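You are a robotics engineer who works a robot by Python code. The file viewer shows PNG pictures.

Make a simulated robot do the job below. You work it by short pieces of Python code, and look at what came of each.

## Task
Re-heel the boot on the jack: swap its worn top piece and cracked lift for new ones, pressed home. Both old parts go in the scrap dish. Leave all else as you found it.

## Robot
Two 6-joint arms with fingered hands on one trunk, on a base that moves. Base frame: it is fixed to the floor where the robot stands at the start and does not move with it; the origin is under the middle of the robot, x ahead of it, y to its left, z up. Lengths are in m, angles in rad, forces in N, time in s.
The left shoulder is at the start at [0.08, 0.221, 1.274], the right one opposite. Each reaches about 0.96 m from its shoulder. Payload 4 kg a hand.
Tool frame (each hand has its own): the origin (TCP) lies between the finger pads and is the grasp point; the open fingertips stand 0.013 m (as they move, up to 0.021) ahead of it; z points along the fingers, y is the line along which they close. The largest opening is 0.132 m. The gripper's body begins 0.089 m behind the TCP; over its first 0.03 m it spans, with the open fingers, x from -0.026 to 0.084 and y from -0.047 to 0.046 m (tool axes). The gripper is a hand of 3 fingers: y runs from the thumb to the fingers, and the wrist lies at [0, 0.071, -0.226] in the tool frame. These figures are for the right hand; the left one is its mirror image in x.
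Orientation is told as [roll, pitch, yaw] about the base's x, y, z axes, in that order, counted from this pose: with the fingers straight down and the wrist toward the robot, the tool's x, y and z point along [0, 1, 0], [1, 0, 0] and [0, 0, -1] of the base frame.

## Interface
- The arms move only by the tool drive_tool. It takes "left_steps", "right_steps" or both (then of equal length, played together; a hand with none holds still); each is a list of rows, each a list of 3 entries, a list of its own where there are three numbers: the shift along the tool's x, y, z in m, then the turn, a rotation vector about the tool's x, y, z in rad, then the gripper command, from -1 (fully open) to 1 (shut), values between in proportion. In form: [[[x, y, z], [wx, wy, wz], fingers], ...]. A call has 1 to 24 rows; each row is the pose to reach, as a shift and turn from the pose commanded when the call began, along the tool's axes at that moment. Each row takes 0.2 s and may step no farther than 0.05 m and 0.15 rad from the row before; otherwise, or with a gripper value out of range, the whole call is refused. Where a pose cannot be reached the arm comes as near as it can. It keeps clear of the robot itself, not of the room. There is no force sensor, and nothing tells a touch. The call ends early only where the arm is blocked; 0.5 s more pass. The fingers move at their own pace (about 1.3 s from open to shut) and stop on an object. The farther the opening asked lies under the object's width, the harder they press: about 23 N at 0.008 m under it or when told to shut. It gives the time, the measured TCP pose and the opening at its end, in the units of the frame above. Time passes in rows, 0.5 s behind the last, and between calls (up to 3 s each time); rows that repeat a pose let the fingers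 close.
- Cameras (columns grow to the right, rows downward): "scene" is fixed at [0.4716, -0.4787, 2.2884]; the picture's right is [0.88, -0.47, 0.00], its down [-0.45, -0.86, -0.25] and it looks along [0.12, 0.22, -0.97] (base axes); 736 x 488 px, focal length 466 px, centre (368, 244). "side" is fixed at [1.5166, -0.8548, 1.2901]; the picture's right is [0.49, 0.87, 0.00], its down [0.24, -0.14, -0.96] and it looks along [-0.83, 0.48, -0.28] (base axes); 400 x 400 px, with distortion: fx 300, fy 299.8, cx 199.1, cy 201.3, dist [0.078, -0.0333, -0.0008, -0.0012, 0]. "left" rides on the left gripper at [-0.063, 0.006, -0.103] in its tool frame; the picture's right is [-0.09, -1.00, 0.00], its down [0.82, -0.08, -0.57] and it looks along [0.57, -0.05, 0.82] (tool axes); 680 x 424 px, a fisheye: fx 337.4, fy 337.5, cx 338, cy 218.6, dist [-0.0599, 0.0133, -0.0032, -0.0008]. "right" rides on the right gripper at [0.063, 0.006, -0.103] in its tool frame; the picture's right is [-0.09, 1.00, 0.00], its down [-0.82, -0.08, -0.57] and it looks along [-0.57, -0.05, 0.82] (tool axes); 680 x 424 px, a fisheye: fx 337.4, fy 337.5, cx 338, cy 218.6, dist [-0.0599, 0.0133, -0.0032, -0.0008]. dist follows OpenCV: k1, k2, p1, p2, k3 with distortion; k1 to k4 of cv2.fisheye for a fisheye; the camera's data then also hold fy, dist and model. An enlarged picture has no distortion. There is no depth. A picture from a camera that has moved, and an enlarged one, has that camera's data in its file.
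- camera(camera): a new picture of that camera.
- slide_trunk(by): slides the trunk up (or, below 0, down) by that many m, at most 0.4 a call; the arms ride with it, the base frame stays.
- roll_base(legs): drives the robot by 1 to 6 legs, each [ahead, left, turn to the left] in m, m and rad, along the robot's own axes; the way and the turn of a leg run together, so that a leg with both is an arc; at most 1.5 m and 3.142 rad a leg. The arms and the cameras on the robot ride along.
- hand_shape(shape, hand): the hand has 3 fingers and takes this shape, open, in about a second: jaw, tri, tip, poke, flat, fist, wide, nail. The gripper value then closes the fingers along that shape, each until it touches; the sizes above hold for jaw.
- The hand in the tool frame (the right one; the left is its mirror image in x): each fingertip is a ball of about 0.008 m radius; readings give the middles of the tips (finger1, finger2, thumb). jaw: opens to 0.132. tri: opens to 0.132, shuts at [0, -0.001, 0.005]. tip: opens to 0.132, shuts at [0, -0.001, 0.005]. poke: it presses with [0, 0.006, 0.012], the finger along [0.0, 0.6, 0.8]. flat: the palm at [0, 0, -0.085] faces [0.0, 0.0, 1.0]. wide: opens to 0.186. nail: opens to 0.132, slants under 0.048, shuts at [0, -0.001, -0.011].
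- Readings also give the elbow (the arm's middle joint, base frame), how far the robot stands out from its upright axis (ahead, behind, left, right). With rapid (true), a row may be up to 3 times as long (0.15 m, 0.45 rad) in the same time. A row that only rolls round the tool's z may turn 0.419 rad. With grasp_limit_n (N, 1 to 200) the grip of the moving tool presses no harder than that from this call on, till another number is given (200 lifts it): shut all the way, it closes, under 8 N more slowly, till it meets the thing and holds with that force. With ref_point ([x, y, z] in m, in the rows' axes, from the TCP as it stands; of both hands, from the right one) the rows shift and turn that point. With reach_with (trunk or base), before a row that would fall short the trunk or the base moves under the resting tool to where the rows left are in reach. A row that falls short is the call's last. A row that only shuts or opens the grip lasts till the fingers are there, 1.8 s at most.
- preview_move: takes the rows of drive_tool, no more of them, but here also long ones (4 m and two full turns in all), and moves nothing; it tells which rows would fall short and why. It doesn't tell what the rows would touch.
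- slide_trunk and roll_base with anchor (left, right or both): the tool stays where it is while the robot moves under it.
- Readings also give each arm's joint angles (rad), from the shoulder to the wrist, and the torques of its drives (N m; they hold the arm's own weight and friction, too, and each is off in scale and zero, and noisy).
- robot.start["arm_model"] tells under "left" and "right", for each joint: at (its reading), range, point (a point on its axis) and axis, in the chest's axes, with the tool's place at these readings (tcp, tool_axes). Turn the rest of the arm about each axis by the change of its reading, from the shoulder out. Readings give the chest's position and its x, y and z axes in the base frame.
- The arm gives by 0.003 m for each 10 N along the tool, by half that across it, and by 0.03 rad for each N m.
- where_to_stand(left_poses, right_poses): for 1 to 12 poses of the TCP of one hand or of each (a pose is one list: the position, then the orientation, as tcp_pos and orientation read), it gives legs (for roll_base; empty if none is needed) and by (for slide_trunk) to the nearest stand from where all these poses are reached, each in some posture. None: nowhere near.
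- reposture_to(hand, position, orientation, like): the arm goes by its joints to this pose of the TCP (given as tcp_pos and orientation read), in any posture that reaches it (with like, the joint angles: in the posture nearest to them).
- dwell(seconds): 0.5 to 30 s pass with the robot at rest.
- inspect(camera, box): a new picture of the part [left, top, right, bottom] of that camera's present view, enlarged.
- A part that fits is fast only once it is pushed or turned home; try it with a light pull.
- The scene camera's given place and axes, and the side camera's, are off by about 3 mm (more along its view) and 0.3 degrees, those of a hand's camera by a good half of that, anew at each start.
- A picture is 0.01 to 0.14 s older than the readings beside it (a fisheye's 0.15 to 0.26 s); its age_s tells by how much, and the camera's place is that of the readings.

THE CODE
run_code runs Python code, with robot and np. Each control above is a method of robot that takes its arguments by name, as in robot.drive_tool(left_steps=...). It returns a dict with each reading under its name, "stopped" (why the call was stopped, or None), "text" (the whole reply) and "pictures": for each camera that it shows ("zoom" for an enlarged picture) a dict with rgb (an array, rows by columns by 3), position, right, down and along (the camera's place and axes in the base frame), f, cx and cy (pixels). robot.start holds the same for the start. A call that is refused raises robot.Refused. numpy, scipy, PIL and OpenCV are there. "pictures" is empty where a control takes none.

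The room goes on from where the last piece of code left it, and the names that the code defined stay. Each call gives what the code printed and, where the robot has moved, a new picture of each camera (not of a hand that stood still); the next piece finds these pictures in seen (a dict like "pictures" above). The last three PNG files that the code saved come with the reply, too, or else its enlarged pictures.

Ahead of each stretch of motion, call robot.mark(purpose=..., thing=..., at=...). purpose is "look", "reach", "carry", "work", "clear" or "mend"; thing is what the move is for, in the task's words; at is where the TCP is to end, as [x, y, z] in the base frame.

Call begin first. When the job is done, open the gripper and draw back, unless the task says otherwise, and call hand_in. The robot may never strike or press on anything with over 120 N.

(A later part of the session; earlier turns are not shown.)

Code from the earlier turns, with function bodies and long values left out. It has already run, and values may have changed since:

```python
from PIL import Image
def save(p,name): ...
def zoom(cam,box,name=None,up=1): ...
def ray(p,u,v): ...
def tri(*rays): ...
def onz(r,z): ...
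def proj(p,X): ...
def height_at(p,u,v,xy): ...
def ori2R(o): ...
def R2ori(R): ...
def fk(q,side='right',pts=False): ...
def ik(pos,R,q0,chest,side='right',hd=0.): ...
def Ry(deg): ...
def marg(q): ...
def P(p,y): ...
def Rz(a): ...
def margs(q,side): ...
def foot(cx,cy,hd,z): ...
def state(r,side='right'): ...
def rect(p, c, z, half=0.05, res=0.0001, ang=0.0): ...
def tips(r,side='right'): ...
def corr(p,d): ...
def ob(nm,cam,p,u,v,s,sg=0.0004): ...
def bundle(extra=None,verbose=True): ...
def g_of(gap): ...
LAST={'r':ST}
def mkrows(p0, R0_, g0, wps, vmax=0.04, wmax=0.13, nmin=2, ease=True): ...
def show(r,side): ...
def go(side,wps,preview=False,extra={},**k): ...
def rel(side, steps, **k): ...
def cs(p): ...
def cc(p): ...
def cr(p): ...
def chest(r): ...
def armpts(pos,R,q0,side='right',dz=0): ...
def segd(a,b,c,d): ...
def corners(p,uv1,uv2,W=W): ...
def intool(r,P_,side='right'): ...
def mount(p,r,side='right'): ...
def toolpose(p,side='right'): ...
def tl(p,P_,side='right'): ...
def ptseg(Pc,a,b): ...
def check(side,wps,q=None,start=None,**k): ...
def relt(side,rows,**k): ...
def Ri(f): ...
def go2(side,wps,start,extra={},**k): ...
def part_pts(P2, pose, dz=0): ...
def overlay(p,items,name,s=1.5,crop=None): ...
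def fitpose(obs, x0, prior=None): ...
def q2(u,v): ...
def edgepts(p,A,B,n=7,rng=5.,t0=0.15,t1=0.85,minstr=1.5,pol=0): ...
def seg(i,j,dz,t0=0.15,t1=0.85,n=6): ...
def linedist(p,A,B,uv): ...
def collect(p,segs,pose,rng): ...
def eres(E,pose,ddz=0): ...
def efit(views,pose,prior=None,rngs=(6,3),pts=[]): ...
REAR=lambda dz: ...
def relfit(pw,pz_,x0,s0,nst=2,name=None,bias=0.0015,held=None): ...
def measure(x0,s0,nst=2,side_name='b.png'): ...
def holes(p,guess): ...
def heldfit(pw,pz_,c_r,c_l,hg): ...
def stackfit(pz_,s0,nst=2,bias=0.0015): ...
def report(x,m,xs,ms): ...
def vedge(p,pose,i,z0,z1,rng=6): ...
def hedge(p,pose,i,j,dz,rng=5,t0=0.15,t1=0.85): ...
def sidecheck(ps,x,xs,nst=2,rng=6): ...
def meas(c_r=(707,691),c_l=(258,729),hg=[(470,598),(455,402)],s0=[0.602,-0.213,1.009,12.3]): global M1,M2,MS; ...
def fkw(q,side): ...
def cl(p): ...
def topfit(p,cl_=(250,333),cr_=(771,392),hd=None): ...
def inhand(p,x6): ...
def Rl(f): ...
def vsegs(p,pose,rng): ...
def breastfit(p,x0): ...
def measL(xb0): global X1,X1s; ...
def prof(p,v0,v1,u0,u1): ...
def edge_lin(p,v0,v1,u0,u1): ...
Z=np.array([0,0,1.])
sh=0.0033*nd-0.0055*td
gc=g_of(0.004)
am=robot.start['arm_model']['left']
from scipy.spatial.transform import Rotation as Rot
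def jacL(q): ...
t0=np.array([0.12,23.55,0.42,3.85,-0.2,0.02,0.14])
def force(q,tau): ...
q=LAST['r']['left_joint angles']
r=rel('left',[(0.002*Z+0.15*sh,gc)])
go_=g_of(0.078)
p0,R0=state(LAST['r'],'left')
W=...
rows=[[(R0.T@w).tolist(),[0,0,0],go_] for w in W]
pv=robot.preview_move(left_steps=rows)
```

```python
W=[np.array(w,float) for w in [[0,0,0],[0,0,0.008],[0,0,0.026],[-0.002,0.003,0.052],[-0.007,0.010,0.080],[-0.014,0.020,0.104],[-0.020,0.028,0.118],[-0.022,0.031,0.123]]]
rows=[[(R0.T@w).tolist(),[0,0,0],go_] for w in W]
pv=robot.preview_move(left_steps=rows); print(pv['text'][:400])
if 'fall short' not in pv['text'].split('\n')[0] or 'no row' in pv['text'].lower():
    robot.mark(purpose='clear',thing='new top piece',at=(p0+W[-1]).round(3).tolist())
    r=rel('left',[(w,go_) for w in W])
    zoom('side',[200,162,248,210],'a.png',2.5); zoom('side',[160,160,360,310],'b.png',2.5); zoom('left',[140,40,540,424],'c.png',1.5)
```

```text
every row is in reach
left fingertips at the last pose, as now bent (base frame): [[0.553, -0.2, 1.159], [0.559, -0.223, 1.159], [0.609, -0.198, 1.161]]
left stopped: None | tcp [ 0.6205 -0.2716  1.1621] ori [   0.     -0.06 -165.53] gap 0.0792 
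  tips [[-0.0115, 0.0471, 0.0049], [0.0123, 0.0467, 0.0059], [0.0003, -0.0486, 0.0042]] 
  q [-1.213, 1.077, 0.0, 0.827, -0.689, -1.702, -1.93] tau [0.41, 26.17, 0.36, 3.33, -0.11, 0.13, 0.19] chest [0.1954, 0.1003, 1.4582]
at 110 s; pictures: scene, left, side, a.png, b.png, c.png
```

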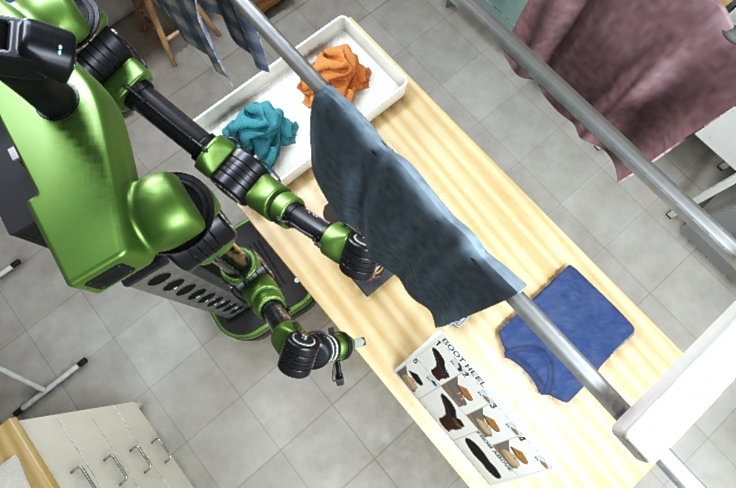

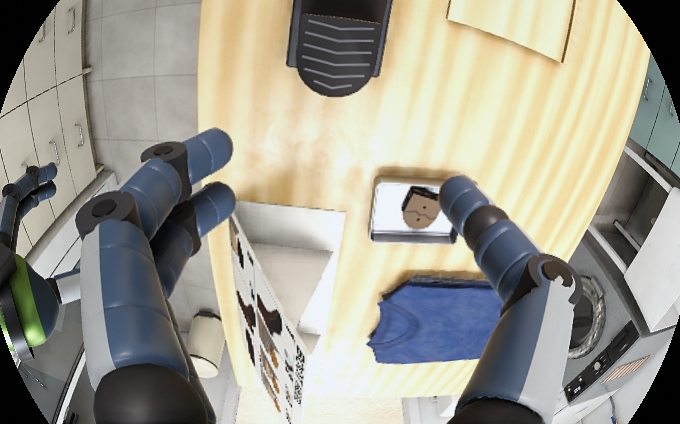

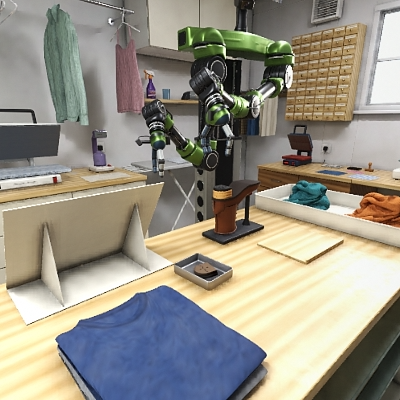

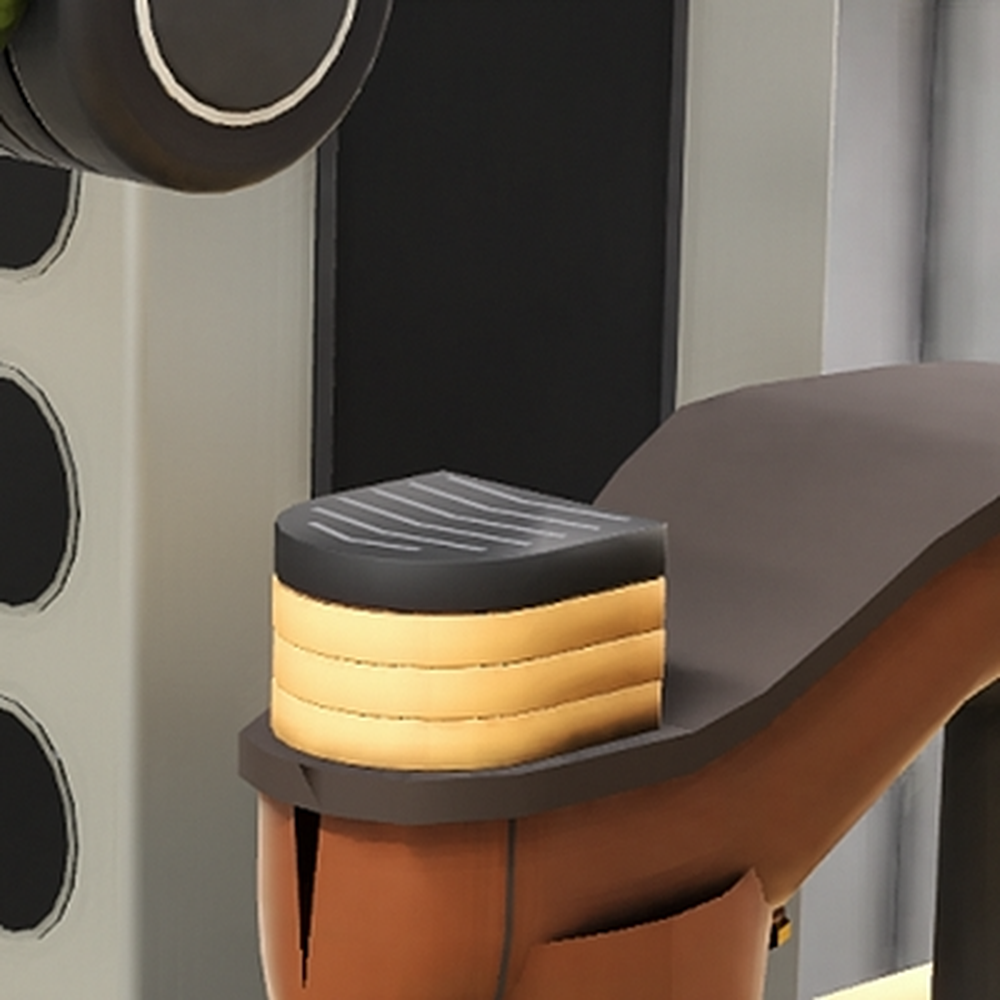

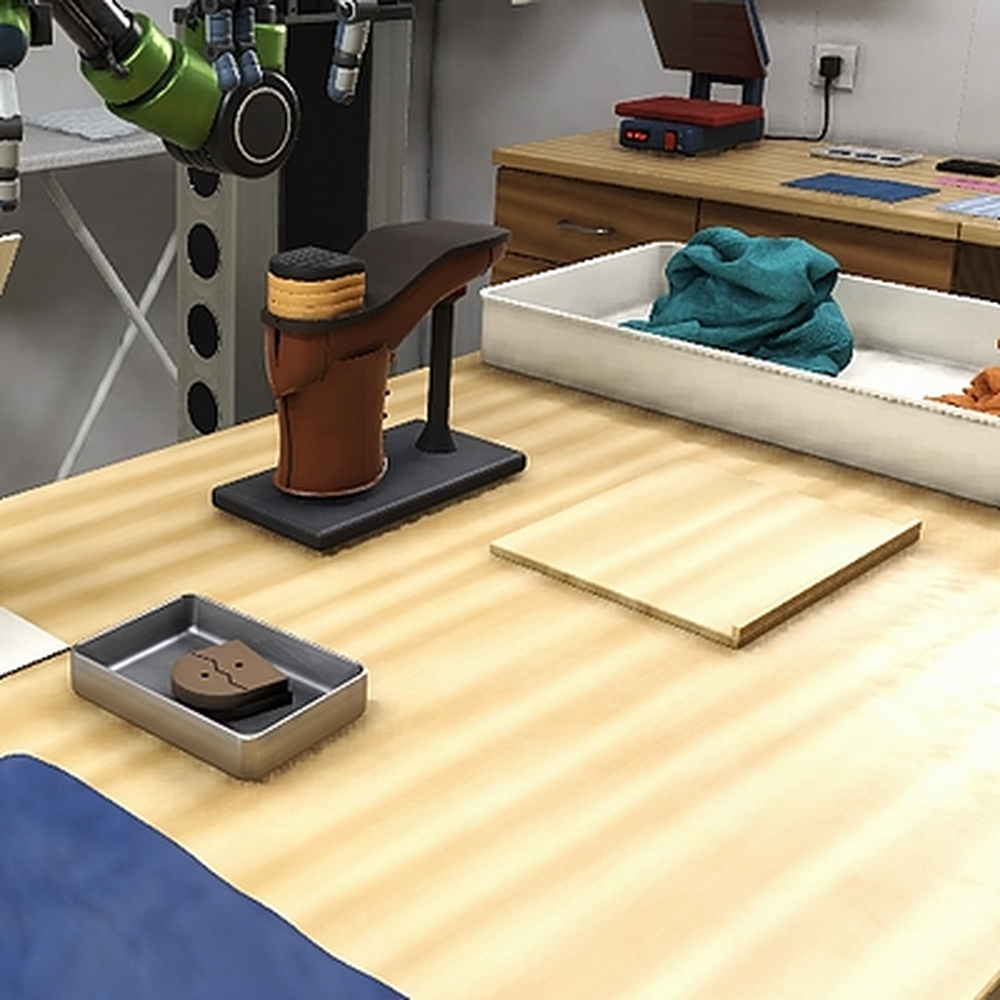

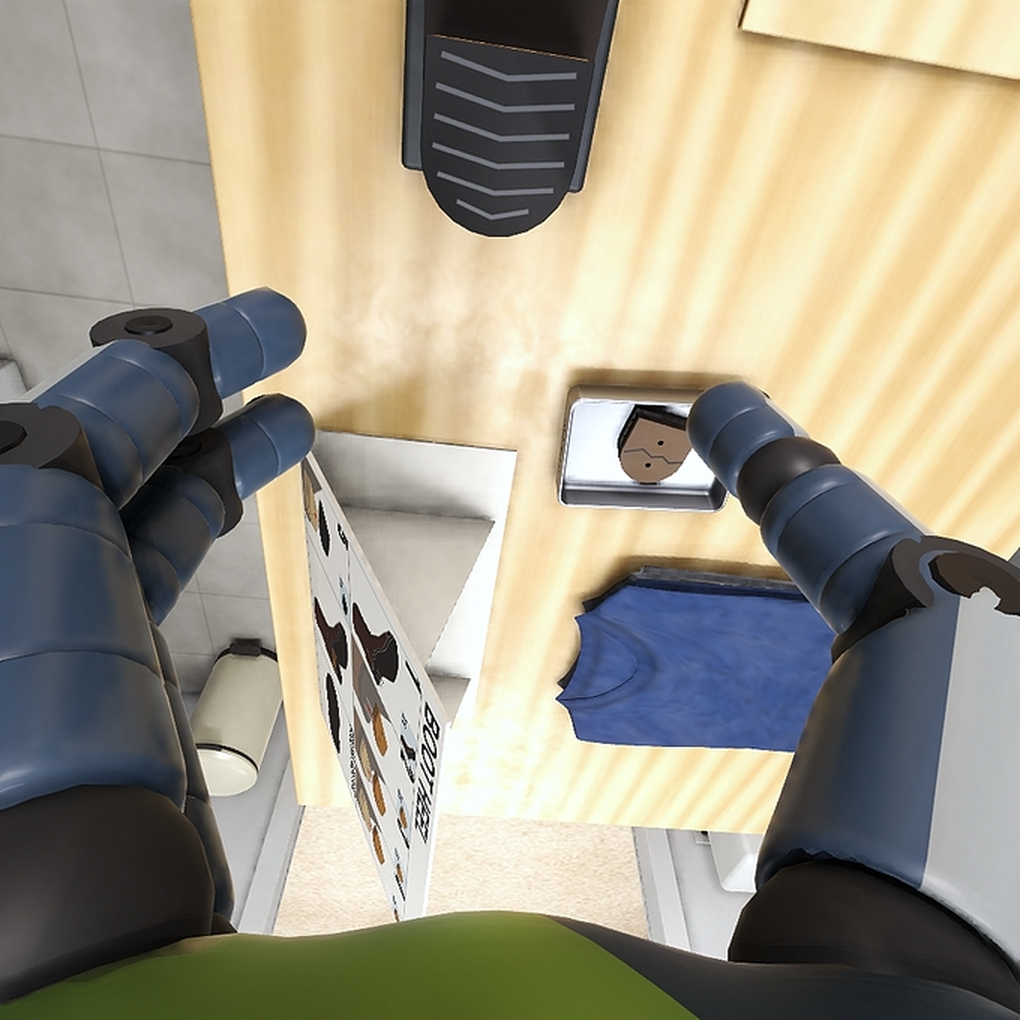

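```python
print(r['text'])
print(W, p0, R0)
a=robot.start['pictures']; 
s=robot.camera(camera='side')['pictures']['side']['rgb']; c=robot.camera(camera='scene')['pictures']['scene']['rgb']
Image.fromarray(np.hstack([a['side']['rgb'],s])).resize((1600,800),Image.LANCZOS).save('a.png')
Image.fromarray(np.vstack([a['scene']['rgb'],c])).save('b.png')
zoom('side',[165,235,245,305],'c.png',2)
```

```text
clock: 110.4
left_tcp_pos: [0.6205, -0.2716, 1.1621]
left_orientation: [0.0, -0.001, -2.889]
left_finger_gap: 0.0792
left_shape: jaw
left_fingertips: [[-0.0115, 0.0471, 0.0049], [0.0123, 0.0467, 0.0059], [0.0003, -0.0486, 0.0042]]
left_joint angles: [-1.213, 1.077, 0.0, 0.827, -0.689, -1.702, -1.93]
left_joint torques: [0.41, 26.17, 0.36, 3.33, -0.11, 0.13, 0.19]
left_elbow: [0.4048, 0.0185, 1.3147]
right_tcp_pos: [0.4211, -0.4089, 1.0694]
right_orientation: [-0.008, 0.004, 2.899]
right_finger_gap: 0.078
right_shape: jaw
right_fingertips: [[0.0121, 0.0476, 0.0064], [-0.0119, 0.0464, 0.0061], [0.0003, -0.0479, 0.0033]]
right_joint angles: [1.471, -0.059, 0.0, 2.409, -2.463, 1.922, -0.752]
right_joint torques: [-0.06, 6.06, -0.13, 3.25, 0.19, -0.36, -0.19]
right_elbow: [0.2974, -0.1239, 1.0829]
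left joints allow a turn about the tool's z of: [1.047, -0.349]
trunk travel left (down, up): [-0.711, 0.129]
robot x, y, heading: [0.1923, 0.1033, 0.094]
stands out: [0.467, 0.29, 0.313, 0.616]
chest position: [0.1954, 0.1003, 1.4582]
chest axes: [[0.9959, 0.0905, -0.0012], [-0.0905, 0.9959, 0.0024], [0.0014, -0.0023, 1.0]]
[array([0., 0., 0.]), array([0.   , 0.   , 0.008]), array([0.   , 0.   , 0.026]), array([-0.002,  0.003,  0.052]), array([-0.007,  0.01 ,  0.08 ]), array([-0.014,  0.02 ,  0.104]), array([-0.02 ,  0.028,  0.118]), array([-0.022,  0.031,  0.123])] [ 0.604  -0.2382  1.0379] [[ 0.2451 -0.9695  0.0002]
 [-0.9695 -0.2451 -0.001 ]
 [ 0.001   0.     -1.    ]]
at 110 s; pictures: a.png, b.png, c.png
```

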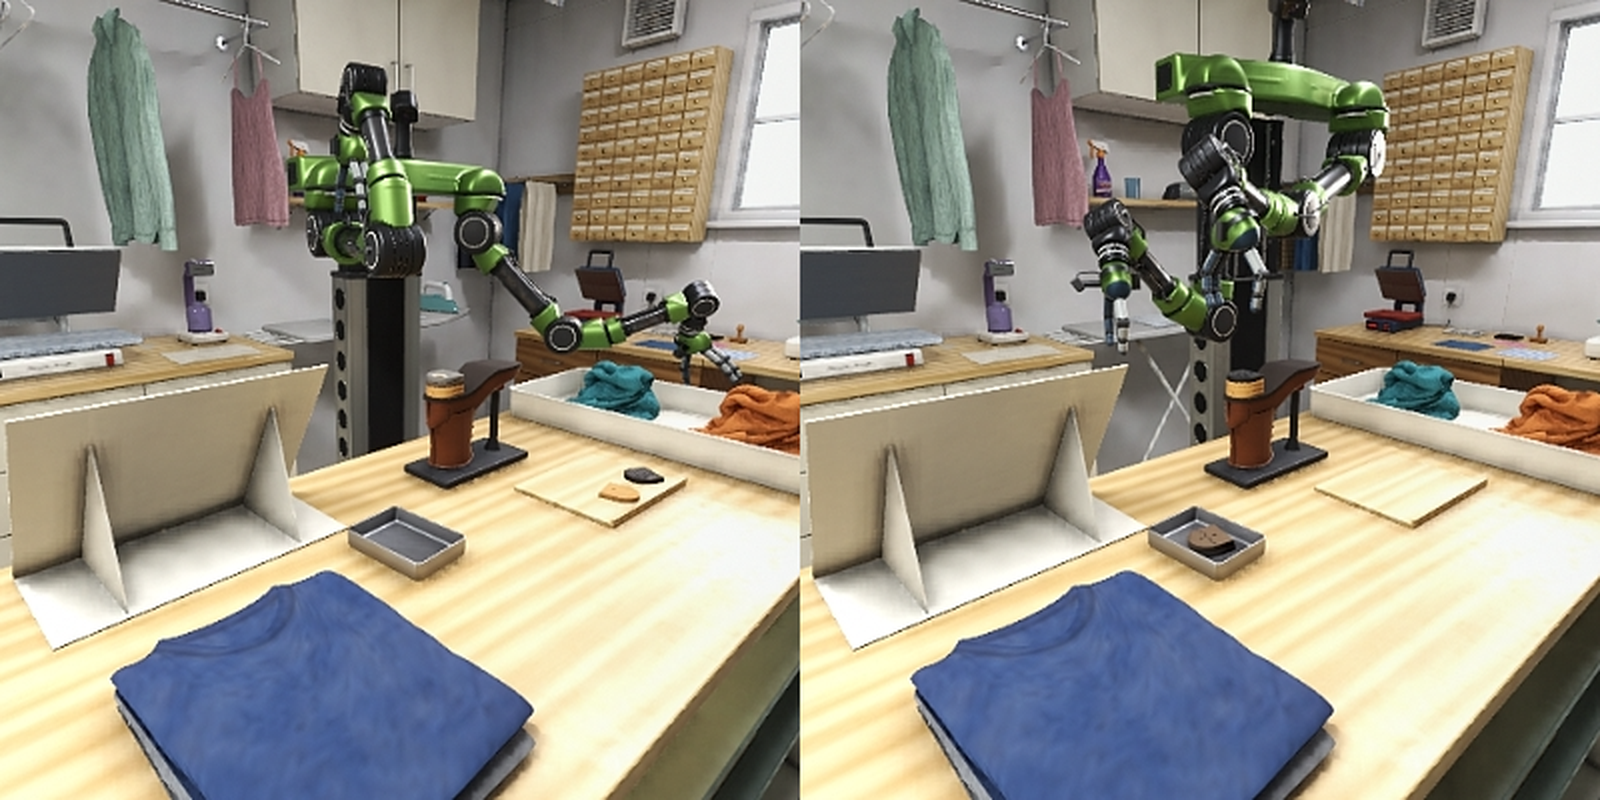

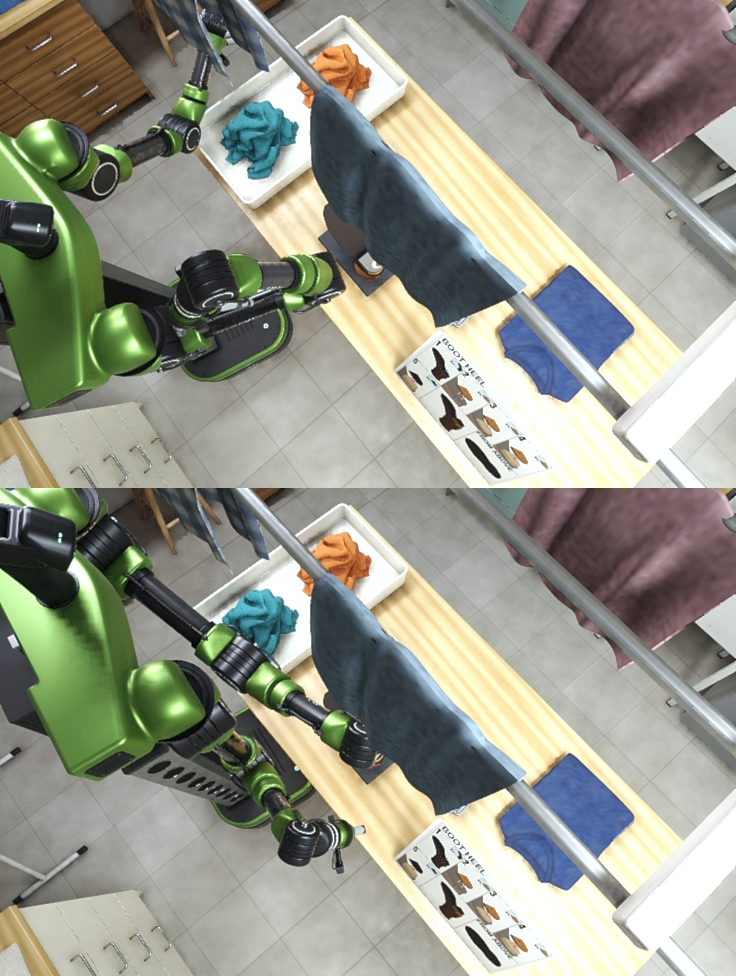

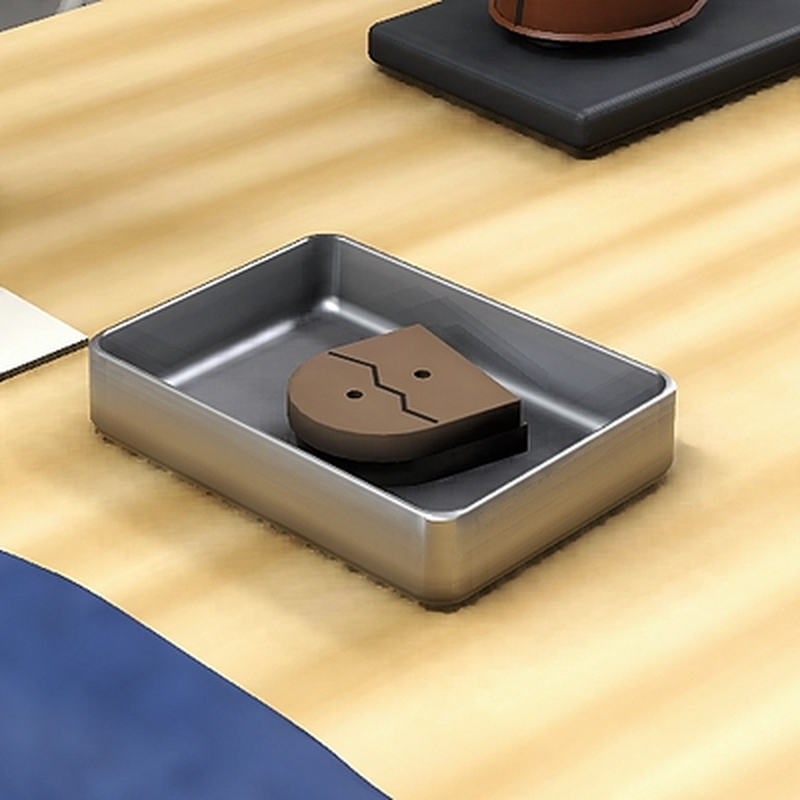

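Request:
hand_in()

```text
Handed in.
```

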